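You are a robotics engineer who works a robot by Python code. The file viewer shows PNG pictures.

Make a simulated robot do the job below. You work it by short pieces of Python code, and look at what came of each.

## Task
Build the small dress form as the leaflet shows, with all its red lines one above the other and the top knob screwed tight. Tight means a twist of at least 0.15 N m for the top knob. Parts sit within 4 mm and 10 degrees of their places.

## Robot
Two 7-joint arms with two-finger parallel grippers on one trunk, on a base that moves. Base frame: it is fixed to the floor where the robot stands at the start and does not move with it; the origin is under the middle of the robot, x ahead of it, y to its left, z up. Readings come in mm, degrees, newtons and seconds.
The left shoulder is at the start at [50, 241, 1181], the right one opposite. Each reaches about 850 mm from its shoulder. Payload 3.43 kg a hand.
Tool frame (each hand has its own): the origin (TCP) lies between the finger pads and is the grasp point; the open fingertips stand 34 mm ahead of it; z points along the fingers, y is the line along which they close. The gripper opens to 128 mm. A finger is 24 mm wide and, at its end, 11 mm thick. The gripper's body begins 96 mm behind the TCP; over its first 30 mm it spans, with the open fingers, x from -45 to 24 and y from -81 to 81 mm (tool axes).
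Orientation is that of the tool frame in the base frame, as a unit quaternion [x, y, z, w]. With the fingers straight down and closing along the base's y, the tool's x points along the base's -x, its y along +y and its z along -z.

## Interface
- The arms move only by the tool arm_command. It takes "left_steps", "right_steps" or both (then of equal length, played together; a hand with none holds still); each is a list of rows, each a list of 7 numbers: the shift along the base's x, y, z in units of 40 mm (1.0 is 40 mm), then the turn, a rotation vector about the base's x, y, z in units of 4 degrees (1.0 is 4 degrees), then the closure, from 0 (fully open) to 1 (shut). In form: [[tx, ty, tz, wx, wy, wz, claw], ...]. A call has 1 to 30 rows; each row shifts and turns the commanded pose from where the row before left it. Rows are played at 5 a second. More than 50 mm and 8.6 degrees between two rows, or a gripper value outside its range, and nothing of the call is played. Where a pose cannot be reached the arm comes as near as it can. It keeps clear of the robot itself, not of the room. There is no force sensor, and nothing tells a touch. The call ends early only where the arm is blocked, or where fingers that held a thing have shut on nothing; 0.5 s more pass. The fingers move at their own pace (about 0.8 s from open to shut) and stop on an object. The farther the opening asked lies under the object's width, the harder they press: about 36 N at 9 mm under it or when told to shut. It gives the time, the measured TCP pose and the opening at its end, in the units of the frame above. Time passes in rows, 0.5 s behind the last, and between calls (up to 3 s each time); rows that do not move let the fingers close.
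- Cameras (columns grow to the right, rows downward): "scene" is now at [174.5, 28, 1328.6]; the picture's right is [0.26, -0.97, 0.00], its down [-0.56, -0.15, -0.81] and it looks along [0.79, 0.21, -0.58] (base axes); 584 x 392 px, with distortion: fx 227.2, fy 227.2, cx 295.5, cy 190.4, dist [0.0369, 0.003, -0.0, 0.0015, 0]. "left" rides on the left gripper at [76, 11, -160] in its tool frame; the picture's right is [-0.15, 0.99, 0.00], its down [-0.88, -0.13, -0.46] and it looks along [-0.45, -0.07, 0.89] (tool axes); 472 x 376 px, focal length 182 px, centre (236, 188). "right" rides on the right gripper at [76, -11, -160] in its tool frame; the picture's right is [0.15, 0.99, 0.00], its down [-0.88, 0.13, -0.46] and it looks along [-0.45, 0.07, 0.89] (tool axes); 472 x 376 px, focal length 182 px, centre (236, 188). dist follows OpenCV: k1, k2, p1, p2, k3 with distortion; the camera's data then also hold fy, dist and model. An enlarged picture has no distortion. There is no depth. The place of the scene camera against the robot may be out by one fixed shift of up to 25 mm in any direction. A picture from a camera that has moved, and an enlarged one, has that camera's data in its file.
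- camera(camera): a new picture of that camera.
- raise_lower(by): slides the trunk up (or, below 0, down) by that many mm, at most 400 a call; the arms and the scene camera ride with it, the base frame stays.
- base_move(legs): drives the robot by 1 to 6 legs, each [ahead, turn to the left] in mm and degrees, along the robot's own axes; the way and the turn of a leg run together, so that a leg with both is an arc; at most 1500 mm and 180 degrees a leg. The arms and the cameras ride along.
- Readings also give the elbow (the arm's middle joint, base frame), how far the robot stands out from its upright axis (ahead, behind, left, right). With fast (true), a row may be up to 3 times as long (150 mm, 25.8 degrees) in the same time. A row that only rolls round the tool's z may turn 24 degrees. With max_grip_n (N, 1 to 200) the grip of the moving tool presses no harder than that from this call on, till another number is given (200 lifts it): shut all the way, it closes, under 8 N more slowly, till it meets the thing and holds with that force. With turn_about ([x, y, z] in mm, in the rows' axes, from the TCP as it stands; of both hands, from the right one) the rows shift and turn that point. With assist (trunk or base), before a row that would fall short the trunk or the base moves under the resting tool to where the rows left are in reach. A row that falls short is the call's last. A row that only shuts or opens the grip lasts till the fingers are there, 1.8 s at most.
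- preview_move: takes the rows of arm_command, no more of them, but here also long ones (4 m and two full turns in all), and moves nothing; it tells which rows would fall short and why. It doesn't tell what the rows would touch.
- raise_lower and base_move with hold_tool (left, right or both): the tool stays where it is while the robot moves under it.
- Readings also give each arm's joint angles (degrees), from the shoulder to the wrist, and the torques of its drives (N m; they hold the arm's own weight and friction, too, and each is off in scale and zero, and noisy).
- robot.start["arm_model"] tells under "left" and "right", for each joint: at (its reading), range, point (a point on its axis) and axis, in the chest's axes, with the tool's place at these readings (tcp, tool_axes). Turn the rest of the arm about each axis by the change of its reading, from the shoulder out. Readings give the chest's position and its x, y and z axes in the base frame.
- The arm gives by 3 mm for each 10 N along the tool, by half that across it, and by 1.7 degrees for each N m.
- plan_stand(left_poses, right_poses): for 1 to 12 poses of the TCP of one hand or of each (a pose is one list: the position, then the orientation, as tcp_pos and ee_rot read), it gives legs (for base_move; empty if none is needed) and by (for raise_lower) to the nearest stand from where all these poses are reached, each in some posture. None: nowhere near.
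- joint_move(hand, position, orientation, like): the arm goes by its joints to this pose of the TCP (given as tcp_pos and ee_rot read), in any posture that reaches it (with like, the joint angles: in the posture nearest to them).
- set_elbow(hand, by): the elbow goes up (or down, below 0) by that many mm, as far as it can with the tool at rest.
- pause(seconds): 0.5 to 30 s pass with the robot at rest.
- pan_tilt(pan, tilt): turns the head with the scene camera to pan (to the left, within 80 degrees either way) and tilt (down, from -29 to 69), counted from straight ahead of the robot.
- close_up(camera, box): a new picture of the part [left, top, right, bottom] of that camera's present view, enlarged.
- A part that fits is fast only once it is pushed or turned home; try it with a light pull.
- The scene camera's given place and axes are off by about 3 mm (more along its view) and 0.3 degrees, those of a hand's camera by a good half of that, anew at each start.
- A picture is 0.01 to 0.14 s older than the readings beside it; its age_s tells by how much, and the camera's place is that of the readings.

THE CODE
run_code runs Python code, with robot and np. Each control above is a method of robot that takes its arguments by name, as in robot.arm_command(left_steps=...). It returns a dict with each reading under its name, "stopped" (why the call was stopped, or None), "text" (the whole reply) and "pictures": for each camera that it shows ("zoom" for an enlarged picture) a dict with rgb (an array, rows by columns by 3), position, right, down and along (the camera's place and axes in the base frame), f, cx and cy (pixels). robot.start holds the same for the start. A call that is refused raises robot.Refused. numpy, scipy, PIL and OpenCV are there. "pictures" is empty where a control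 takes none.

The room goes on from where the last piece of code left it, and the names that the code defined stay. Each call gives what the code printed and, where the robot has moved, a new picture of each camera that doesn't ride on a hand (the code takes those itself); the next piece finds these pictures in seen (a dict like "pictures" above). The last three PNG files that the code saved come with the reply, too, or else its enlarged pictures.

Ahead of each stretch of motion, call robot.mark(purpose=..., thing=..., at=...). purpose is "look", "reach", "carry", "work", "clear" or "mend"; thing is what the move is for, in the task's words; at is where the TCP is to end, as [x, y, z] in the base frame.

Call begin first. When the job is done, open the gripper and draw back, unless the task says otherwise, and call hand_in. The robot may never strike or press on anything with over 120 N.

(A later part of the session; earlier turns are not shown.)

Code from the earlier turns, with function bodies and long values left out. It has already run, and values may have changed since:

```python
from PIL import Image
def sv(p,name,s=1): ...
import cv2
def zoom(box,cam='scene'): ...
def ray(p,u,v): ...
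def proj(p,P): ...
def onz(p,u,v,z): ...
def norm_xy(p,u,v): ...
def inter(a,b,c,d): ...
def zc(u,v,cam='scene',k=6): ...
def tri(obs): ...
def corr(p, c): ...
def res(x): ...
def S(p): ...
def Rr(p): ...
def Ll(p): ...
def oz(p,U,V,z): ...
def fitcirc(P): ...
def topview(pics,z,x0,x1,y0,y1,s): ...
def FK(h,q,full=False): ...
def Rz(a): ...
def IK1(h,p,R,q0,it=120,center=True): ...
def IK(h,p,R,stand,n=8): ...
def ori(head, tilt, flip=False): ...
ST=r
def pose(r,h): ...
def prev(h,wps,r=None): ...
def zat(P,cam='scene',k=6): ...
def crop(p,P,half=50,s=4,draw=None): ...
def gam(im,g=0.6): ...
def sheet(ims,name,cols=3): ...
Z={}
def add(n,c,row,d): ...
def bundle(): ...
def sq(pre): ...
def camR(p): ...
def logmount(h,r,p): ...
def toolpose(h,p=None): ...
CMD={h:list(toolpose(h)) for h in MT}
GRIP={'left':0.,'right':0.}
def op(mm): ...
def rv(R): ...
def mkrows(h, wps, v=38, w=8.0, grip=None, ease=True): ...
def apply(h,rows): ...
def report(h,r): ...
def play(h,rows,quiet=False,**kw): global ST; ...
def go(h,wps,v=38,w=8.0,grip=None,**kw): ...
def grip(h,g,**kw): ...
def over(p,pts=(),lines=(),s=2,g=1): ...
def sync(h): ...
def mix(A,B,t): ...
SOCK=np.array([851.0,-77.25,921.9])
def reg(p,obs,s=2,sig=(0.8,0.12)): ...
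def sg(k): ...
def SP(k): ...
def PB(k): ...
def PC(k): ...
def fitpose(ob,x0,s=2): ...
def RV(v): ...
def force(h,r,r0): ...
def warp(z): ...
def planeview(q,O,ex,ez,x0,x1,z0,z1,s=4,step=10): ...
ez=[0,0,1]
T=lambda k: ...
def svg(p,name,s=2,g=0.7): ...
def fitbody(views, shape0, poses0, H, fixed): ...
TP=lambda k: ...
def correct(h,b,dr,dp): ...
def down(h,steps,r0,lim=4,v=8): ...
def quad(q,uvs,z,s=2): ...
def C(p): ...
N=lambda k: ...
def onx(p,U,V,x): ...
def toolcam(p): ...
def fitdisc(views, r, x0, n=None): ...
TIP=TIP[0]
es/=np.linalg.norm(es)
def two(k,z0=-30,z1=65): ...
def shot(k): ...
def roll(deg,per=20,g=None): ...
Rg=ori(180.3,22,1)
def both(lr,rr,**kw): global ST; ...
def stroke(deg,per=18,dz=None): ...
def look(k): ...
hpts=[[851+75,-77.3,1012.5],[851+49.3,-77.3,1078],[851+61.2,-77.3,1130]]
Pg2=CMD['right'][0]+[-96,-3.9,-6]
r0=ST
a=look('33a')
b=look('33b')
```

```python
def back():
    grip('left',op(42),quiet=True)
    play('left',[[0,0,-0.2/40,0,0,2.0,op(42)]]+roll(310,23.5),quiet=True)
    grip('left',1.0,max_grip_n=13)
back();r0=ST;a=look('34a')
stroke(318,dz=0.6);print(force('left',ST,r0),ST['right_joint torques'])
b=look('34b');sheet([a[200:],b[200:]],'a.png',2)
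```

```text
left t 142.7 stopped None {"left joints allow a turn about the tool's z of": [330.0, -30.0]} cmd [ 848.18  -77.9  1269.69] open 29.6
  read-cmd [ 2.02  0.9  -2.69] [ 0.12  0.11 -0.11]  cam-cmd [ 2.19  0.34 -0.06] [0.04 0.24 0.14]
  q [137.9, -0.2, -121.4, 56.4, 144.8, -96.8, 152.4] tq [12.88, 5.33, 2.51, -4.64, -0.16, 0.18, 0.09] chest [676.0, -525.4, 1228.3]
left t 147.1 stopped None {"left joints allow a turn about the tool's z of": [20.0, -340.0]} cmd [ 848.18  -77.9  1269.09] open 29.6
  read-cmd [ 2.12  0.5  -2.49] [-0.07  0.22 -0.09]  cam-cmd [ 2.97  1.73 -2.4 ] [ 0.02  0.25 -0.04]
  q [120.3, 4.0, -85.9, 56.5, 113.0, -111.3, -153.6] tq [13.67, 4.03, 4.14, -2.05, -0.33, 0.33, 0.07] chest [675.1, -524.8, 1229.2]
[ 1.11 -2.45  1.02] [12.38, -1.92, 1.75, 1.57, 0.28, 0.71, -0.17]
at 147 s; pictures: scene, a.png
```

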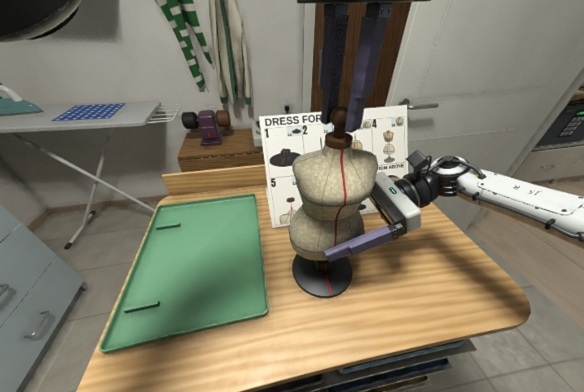

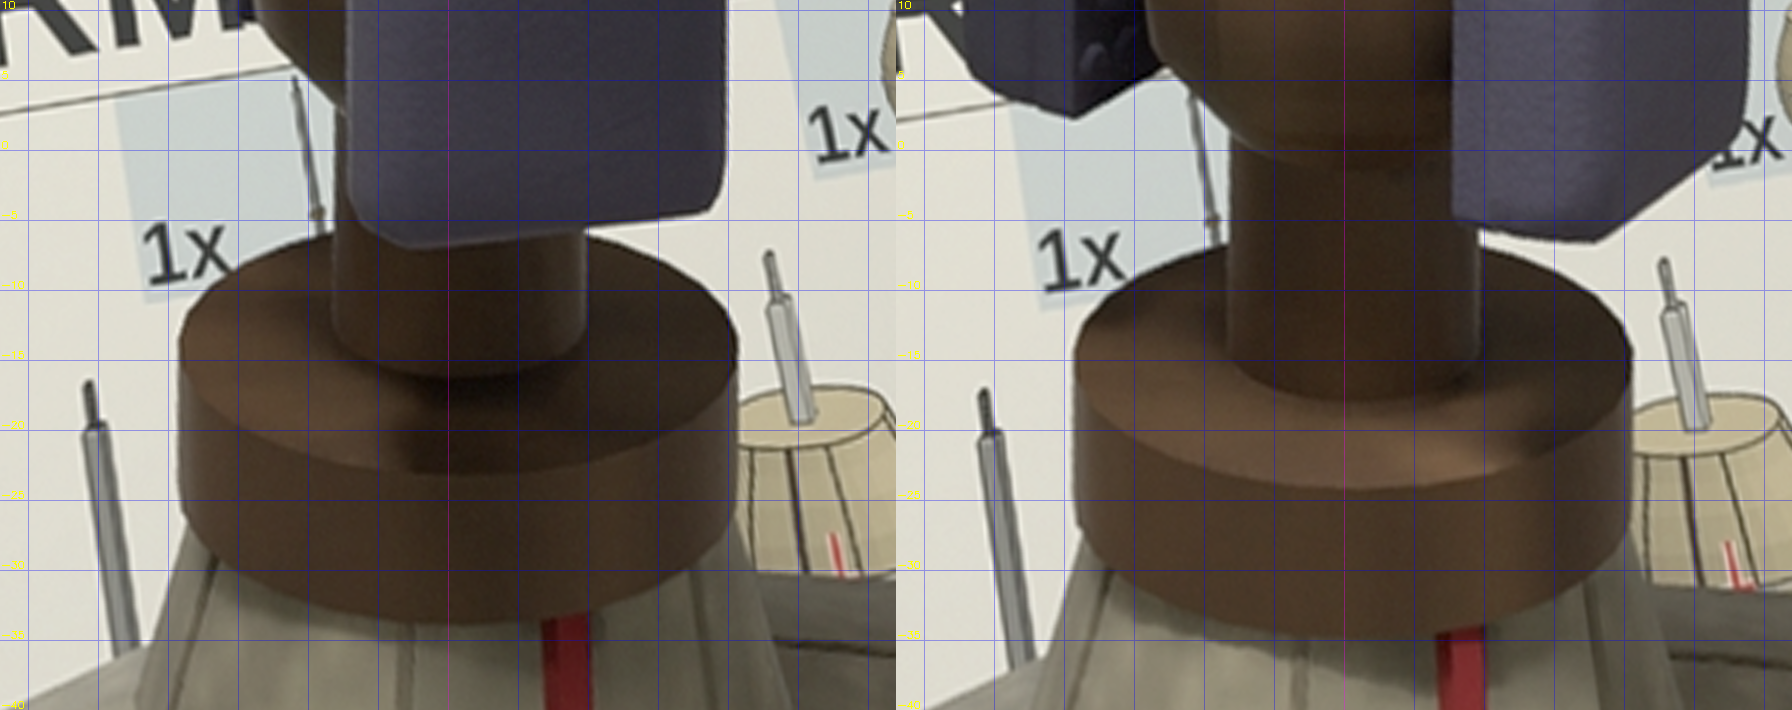

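```python
print([k for k in robot.camera(camera='left')])
back();r0=ST
stroke(150,dz=0.4);ang=150;LOG=[]
def note():
    LOG.append((ang,ST['left_joint torques'][6],zat(TIP+[0,0,15],'left',6),zat(TIP+[0,0,0])))
    print(ang,'tq7',ST['left_joint torques'][6],'q7',ST['left_joint angles'][6],'yaw err',rv(pose(ST,'left')[1]@CMD['left'][1].T)[2].round(2),rv(toolpose('left')[1]@CMD['left'][1].T)[2].round(2),'open',ST['left_opening'],ST['right_joint torques'][4:],ST['stopped'])
note()
while ang<310 and ST['left_joint torques'][6]>-0.2 and not ST['stopped']:
    d=min(20,318-ang);play('left',roll(-d,20),quiet=True);ang+=d;note()
b=look('35');Image.fromarray(b).save('a.png')
sheet([gam(l[2]['rgb'],.55) for l in LOG[-6:]],'b.png',3)
```

```text
['stopped', 'text', 'taken', 'pictures']
left t 153.4 stopped None {"left joints allow a turn about the tool's z of": [330.0, -30.0]} cmd [ 848.18  -77.9  1268.89] open 29.3
  read-cmd [ 1.52  0.1  -2.99] [0.02 0.34 0.12]  cam-cmd [ 2.84  0.99 -2.54] [-0.02  0.28  0.28]
  q [136.8, 0.3, -119.2, 56.6, 142.7, -97.4, 153.6] tq [13.09, 5.07, 2.71, -4.99, 0.0, 0.26, 0.0] chest [675.1, -524.7, 1229.1]
left t 155.8 stopped None {"left joints allow a turn about the tool's z of": [180.0, -180.0]} cmd [ 848.18  -77.9  1268.49] open 29.3
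  read-cmd [ 1.22  0.1  -2.89] [ 0.11  0.02 -0.27]  cam-cmd [ 1.28 -0.77 -1.18] [ 0.2   0.12 -0.33]
  q [126.0, 4.1, -97.1, 57.0, 122.8, -105.8, 11.4] tq [13.96, 3.1, 4.09, -3.22, -0.17, 0.26, 0.03] chest [675.1, -524.9, 1228.8]
150 tq7 0.03 q7 11.4 yaw err -0.27 -0.33 open 29.3 [0.35, 0.45, -0.18] None
170 tq7 -0.01 q7 -7.6 yaw err -0.36 -0.38 open 29.3 [0.31, 0.43, -0.21] None
190 tq7 -0.09 q7 -27.1 yaw err -0.14 -0.12 open 29.3 [0.44, 0.24, -0.2] None
210 tq7 0.01 q7 -46.4 yaw err 0.17 0.11 open 29.3 [0.23, 0.47, -0.24] None
230 tq7 -0.09 q7 -66.9 yaw err 0.13 0.1 open 29.4 [0.58, 0.25, -0.15] None
250 tq7 -0.03 q7 -85.7 yaw err 0.07 0.26 open 29.4 [1.22, -0.3, -0.14] None
270 tq7 -0.14 q7 -106.6 yaw err 0.11 0.06 open 29.7 [1.49, 0.04, -0.2] None
290 tq7 -0.1 q7 -126.3 yaw err 0.09 0.09 open 29.7 [1.23, -0.27, -0.12] None
310 tq7 -0.14 q7 -146.2 yaw err 0.07 0.19 open 29.7 [1.4, 0.1, -0.18] None
at 162 s; pictures: scene, a.png, b.png
```

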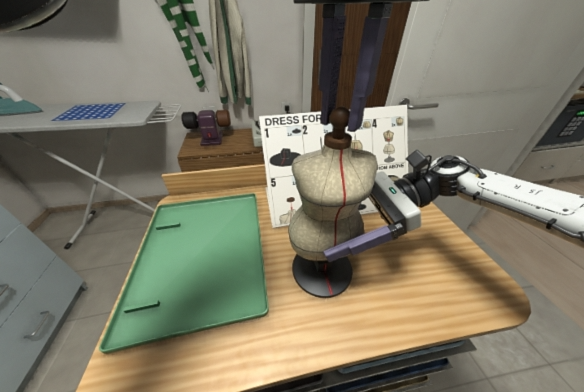

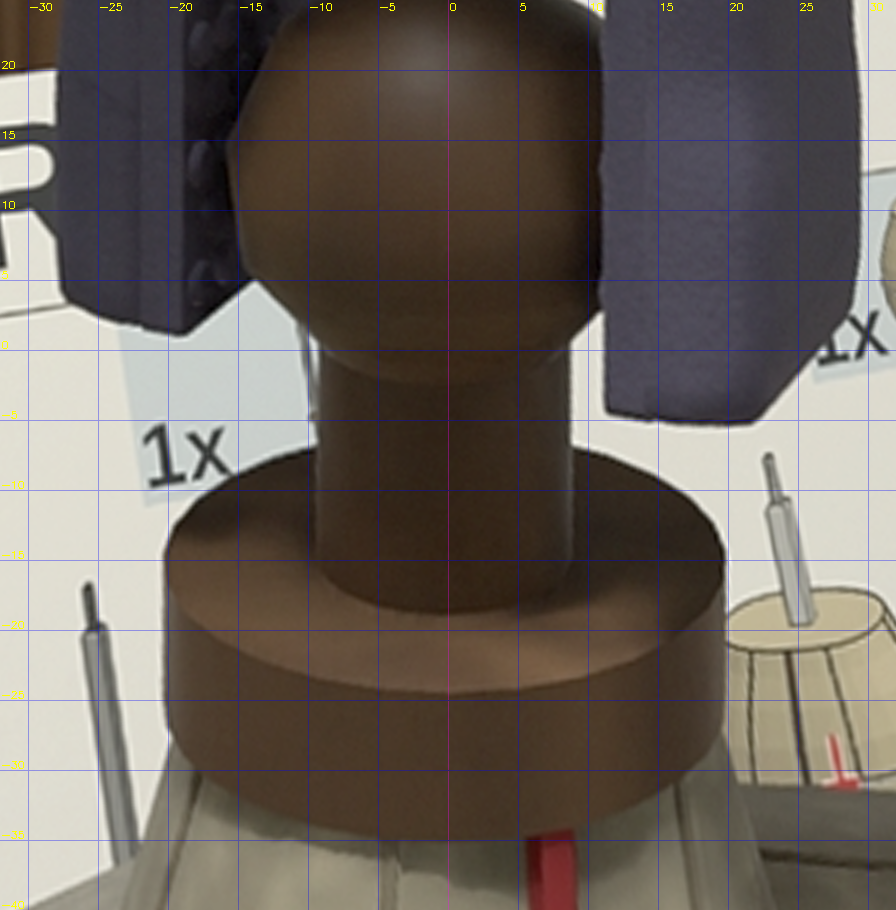

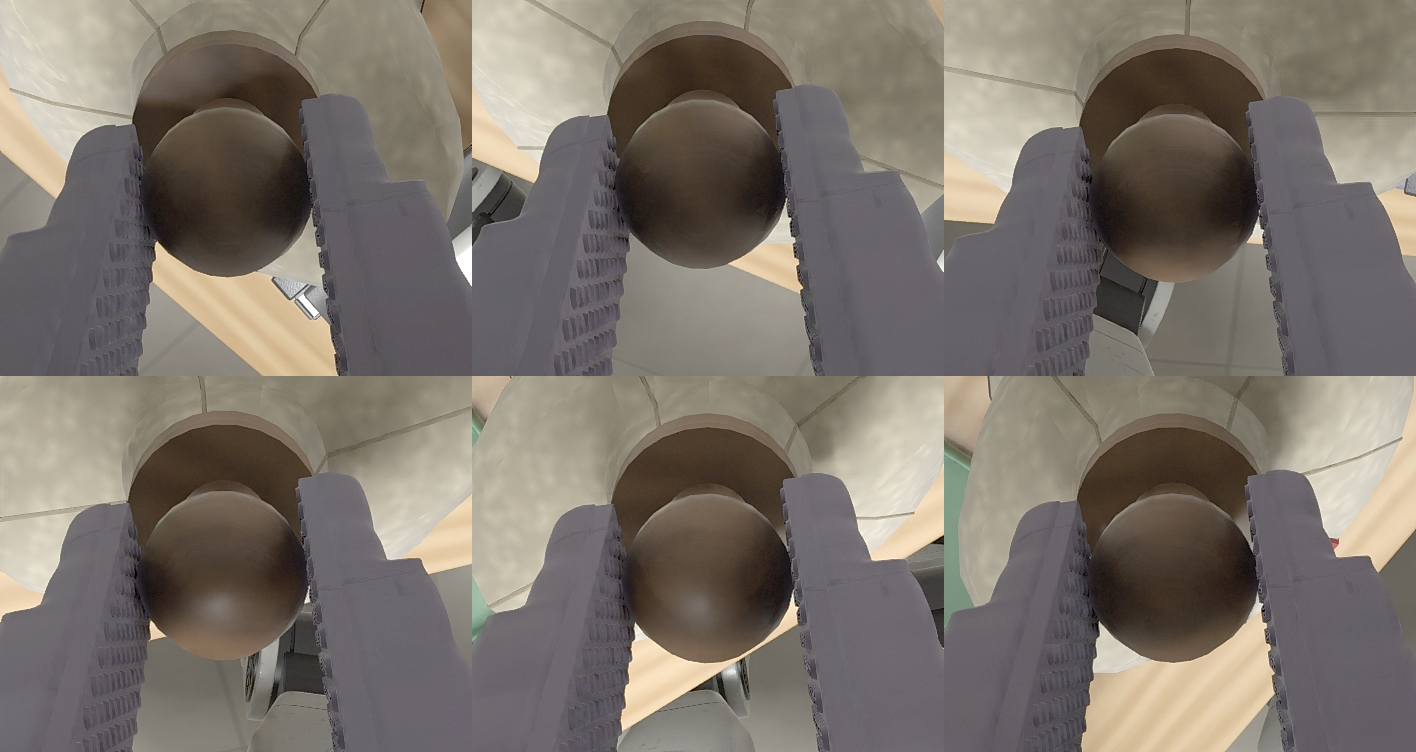

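```python
grip('left',1.0,max_grip_n=34,quiet=True);note()
for d in (7,7,6):
    play('left',roll(-d,7),quiet=True);ang+=d;note()
    if ST['left_joint torques'][6]<-0.33 or ST['stopped']: break
print(ST["left joints allow a turn about the tool's z of"])
sheet([planeview(C(l[3]),TIP,es,ez,-25,25,-40,35,8,50) for l in LOG[-8:]],'a.png',4)
```

```text
310 tq7 -0.07 q7 -146.1 yaw err 0.07 0.29 open 29.2 [1.28, -0.02, -0.11] None
317 tq7 -0.25 q7 -152.7 yaw err 0.11 0.25 open 29.2 [1.18, -0.02, -0.12] None
324 tq7 -0.26 q7 -159.4 yaw err 0.18 0.28 open 29.2 [1.09, -0.1, -0.15] None
330 tq7 -0.27 q7 -165.2 yaw err 0.18 0.18 open 29.2 [1.25, 0.1, -0.2] None
[0.0, -360.0]
at 164 s; pictures: scene, a.png
```

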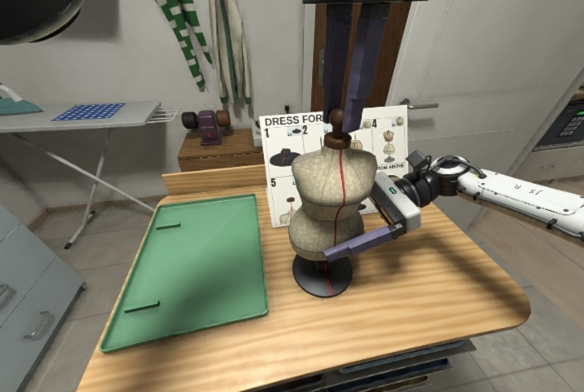

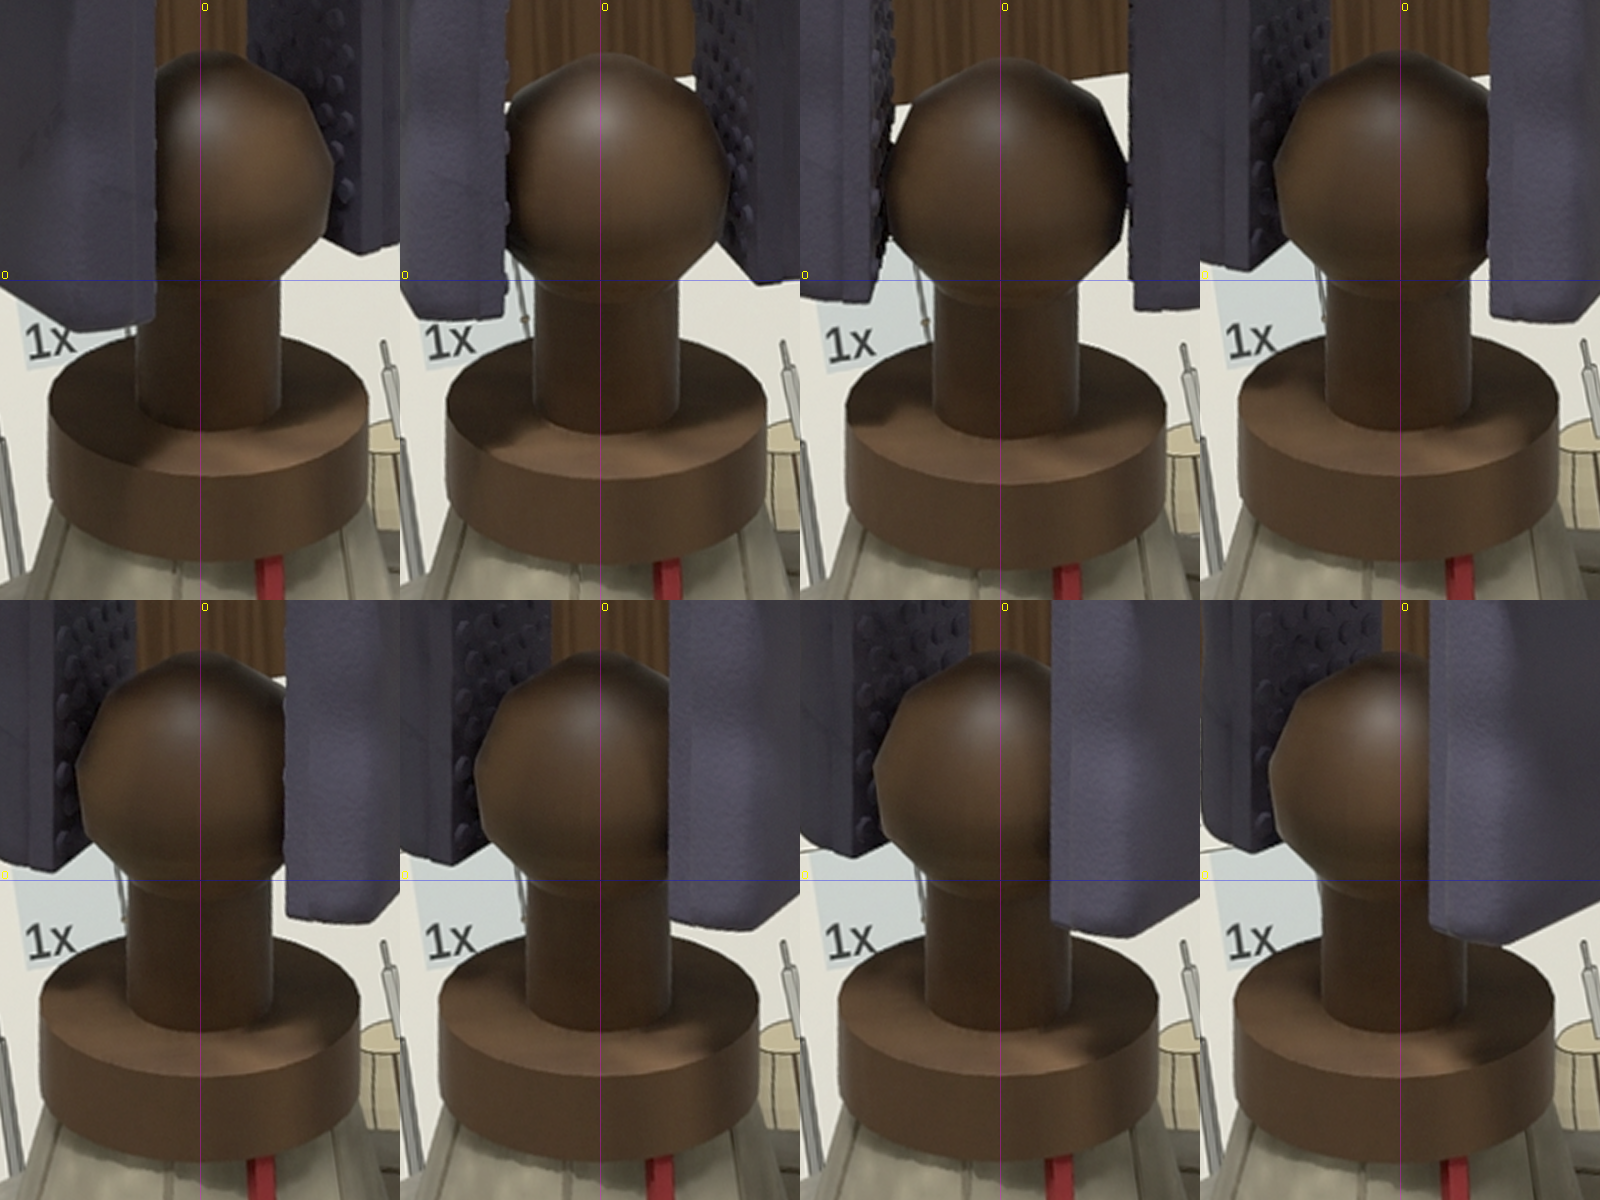

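```python
from scipy.ndimage import gaussian_filter
def unwrap_ball(p):
    q=toolcam(p);g=p['rgb'].astype(np.float32)
    cen=BC
    az=np.radians(np.arange(-90,90,0.25));el=np.radians(np.arange(70,-25,-0.4));A,E=np.meshgrid(az,el)
    P=cen+np.stack([14.7*np.cos(E)*np.cos(A),14.7*np.cos(E)*np.sin(A),-13*np.sin(E)],-1).reshape(-1,3);uv=proj(q,P)-.5
    im=cv2.remap(np.log(g.sum(2)+10),uv[:,0].reshape(A.shape).astype(np.float32),uv[:,1].reshape(A.shape).astype(np.float32),cv2.INTER_CUBIC)
    return gaussian_filter(im,(1.5,3))-gaussian_filter(im,(10,16))
BC=oz(toolcam(LOG[8][2]),(1174-944)*2,(578-376)*2,22.5);print(BC,[l[0] for l in LOG])
U_=[unwrap_ball(l[2]) for l in LOG]
for i in range(1,len(LOG)):
    t=U_[i-1][30:-30,200:-200].astype(np.float32);m=cv2.matchTemplate(U_[i][20:-20,80:-80].astype(np.float32),t,cv2.TM_CCOEFF_NORMED);j=np.unravel_index(m.argmax(),m.shape)
    print(LOG[i-1][0],LOG[i][0],'slip deg',(j[1]-120)*.25,j[0]-10,round(float(m.max()),2))
sheet([np.repeat(np.clip(128+u*2500,0,255).astype(np.uint8)[...,None],3,2) for u in U_[3:]],'a.png',2)
```

```text
[-0.27  0.66 22.5 ] [150, 170, 190, 210, 230, 250, 270, 290, 310, 310, 317, 324, 330]
150 170 slip deg 0.0 0 0.51
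170 190 slip deg -0.5 0 0.45
190 210 slip deg 0.25 0 0.36
210 230 slip deg -3.75 -3 0.4
230 250 slip deg -0.5 -6 0.37
250 270 slip deg -2.25 -2 0.39
270 290 slip deg -3.0 -4 0.39
290 310 slip deg 10.5 -6 0.28
310 310 slip deg 0.25 1 0.74
310 317 slip deg 0.0 0 0.73
317 324 slip deg 0.25 0 0.65
324 330 slip deg 0.25 -1 0.62
at 164 s; pictures: a.png
```

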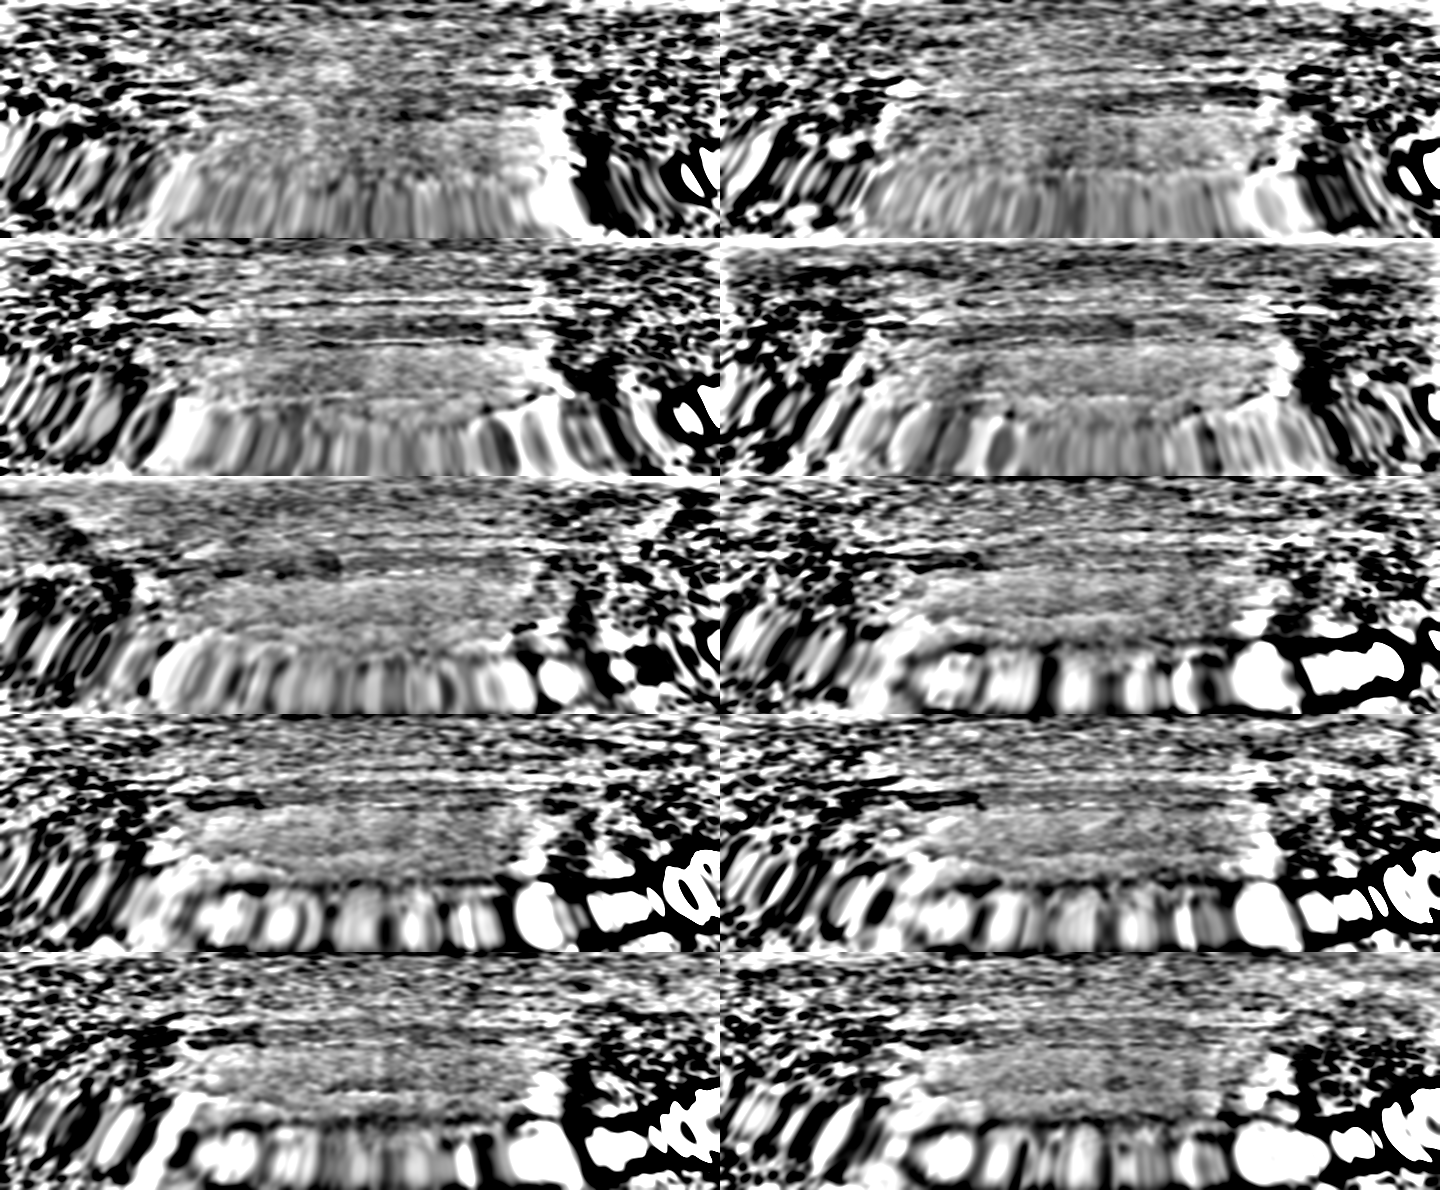

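```python
tq=[robot.pause(seconds=0.5)['left_joint torques'][6] for i in range(4)];print(tq,np.mean(tq))
```

```text
[-0.19, -0.17, -0.1, -0.07] -0.1325
at 166 s; pictures: scene
```

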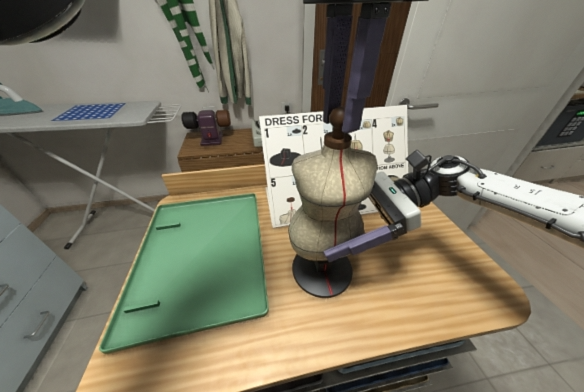

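```python
PL,RL=CMD['left'];PR=CMD['right'][0]
wl=[(PL-48*RL[:,0]+[0,0,18],RL,18),([665,-105,1285],RL,30)];wr=[(PR+[115,0,12],Rg,22),(PR+[175,-30,45],Rg,28)]
print(prev('left',[w[:2] for w in wl]),prev('right',[w[:2] for w in wr]))
robot.mark(purpose='clear',thing='dress form',at=[665,-105,1285])
robot.arm_command(left_steps=[[0]*6+[op(70)]],right_steps=[[0]*6+[0.]]);GRIP['left']=op(70);GRIP['right']=0.
both(mkrows('left',wl,grip=0.),mkrows('right',wr))
Z['sF']=zat([851,-77,1090],'scene',1.8);svg(Z['sF'],'a.png',2,.85)
Z['sF1']=zat(SOCK+[0,-20,25],'scene',5);Z['sF2']=zat([851,-100,1085],'scene',5);Z['sF3']=zat(TIP+[0,0,-10],'scene',5)
Z['rF']=zat([851,-77,1000],'right',1.3)
sheet([over(Z['sF1'],[SP('S--'),SP('S+-')],s=1.2,g=.7),over(Z['sF2'],[[851,-77.3-37.1,1078]],s=1.2,g=.8),over(Z['sF3'],s=1.2,g=.8),over(Z['rF'],hpts+[SP('S++'),SP('S+-')],s=1.25,g=.8)],'b.png',2)
```

```text
every row is in reach every row is in reach
left t 169.1 stopped None {"left joints allow a turn about the tool's z of": [10.0, -360.0], "right joints allow a turn about the tool's z of": [290.0, -70.0]} cmd [ 665. -105. 1285.] open 128.2
  read-cmd [ 1.  1. -3.] [ 0.14 -0.09  0.07]  cam-cmd [ 1.49  1.74 -1.29] [ 0.12  0.04 -0.01]
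  q [127.5, 37.7, -85.2, 94.3, 123.8, -113.6, -158.4] tq [10.66, -0.66, 4.4, -3.16, 0.04, 0.02, -0.01] chest [675.6, -525.1, 1229.5]
right t 169.1 stopped None {"left joints allow a turn about the tool's z of": [10.0, -360.0], "right joints allow a turn about the tool's z of": [290.0, -70.0]} cmd [1037.58 -104.33 1066.74] open 127.8
  read-cmd [ 0.12  1.93 -0.94] [ 0.13  0.4  -0.11]  cam-cmd [ 1.42  2.12 -0.33] [ 0.33  0.33 -0.3 ]
  q [82.2, 31.7, -89.4, 39.8, -25.5, 101.4, -102.9] tq [14.29, -1.32, 2.06, 0.85, 1.37, 0.37, -0.01] chest [675.6, -525.1, 1229.5]
at 169 s; pictures: scene, a.png, b.png
```

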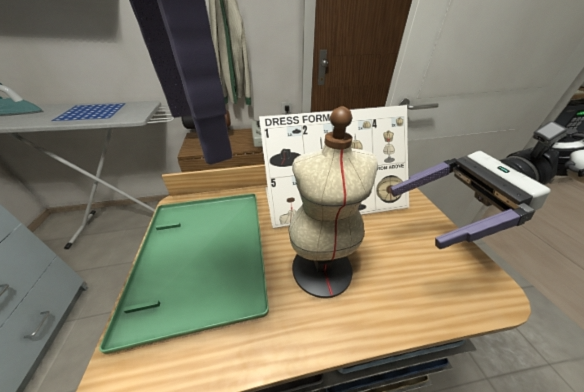

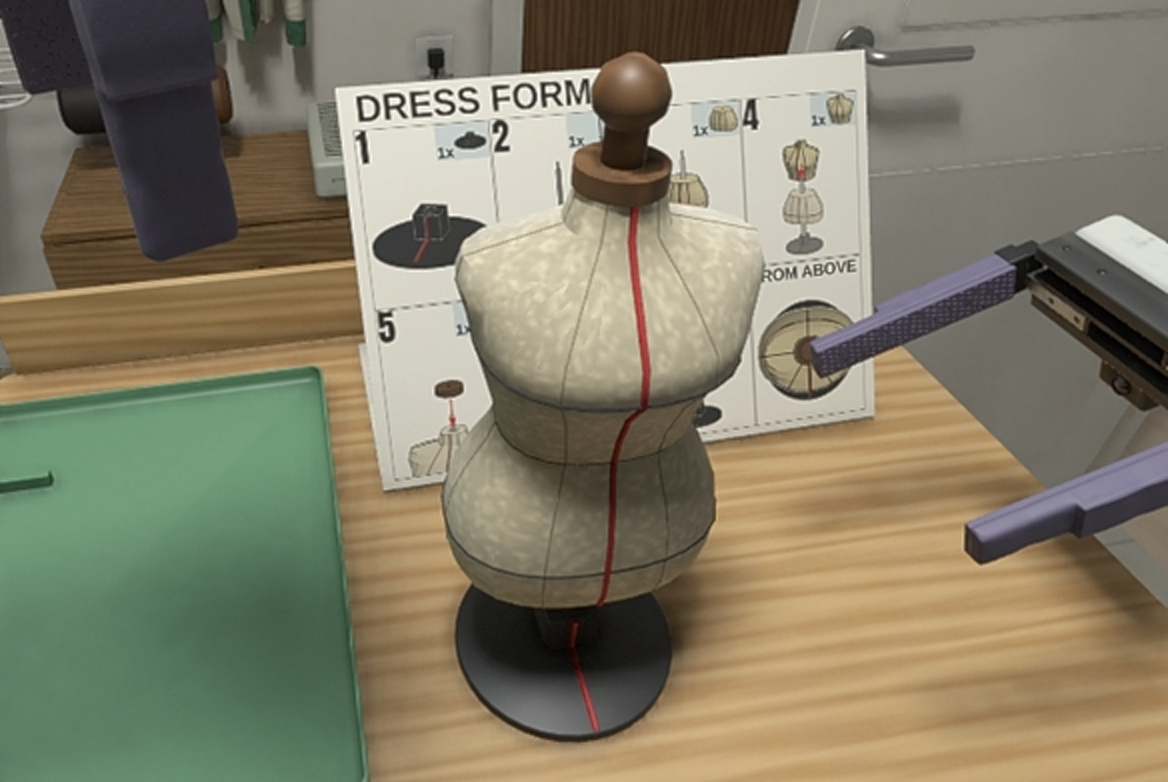

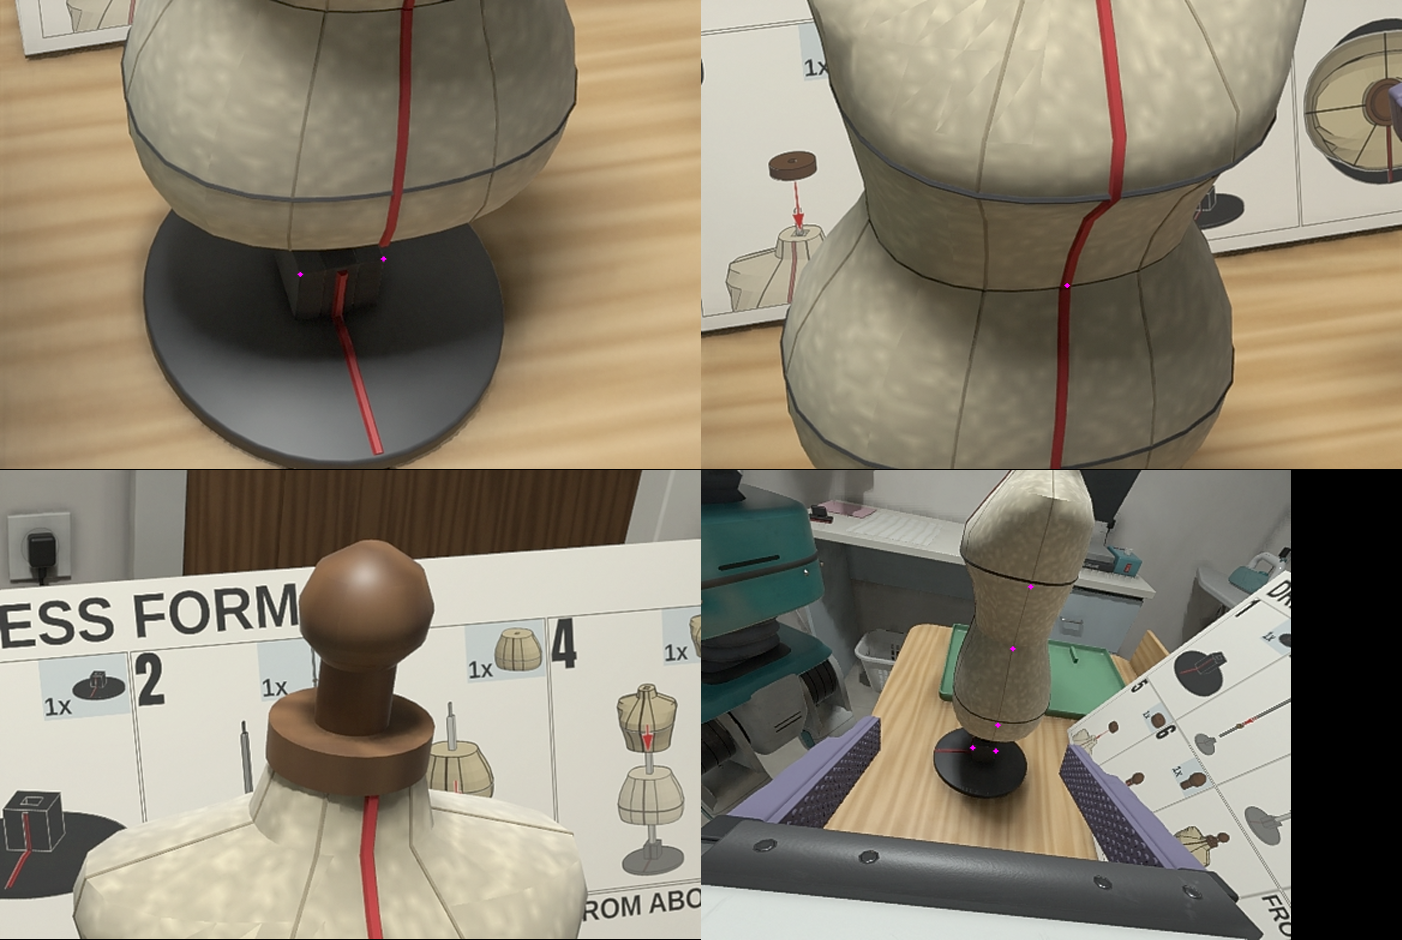

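```python
qs=C(Z['sF1']);f=lambda q,u,v,z:onz(q,u/1.2,v/1.2,z)-SOCK*[1,1,0]
for n,P in (('base line end',f(qs,378,452,885.5)),('hips bottom',f(qs,386,246,982.5)),('waist',f(C(Z['sF2']),1066-701,286,1078.3)),('bust',f(C(Z['sF2']),1115-701,199,1130.5))):
    print(n,P,np.degrees(np.arctan2(P[0],-P[1])).round(1))
Z['lF']=zat(TIP+[0,0,-5],'left',3);el_=np.cross(TIP-C(Z['lF'])['position'],ez);el_/=np.linalg.norm(el_);print(el_)
sheet([planeview(C(Z['sF3']),TIP,es,ez,-32,32,-45,35,10,5),planeview(C(Z['rF']),[851,-77.3,878],[0,1,0],ez,-100,100,-20,380,2,20)],'a.png',2)
```

```text
base line end [  0.08 -67.49 885.5 ] 0.1
hips bottom [ -1.16 -49.73 982.5 ] -1.3
waist [  -0.54  -37.52 1078.3 ] -0.8
bust [  -1.46  -58.94 1130.5 ] -1.4
[ 0.07 -1.    0.  ]
at 169 s; pictures: a.png
```

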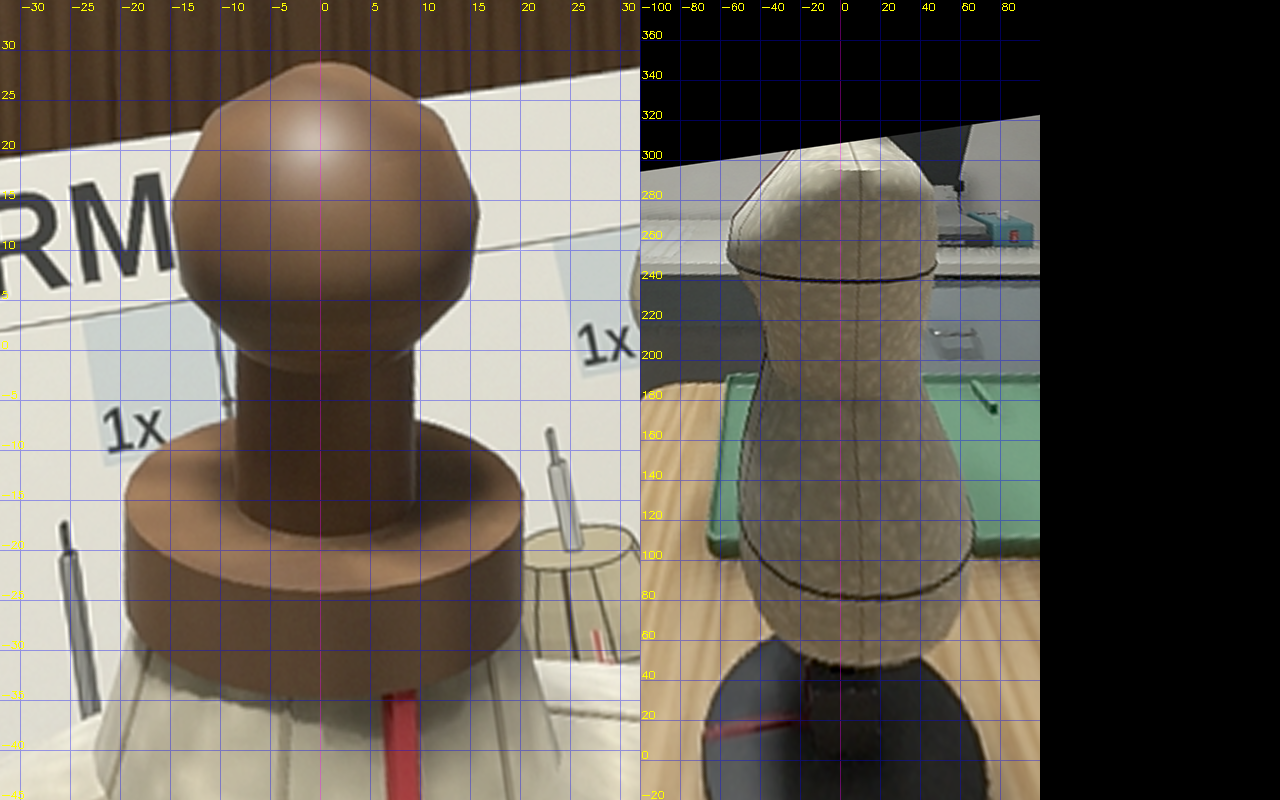

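Request:
hand_in()

```text
Handed in.
```

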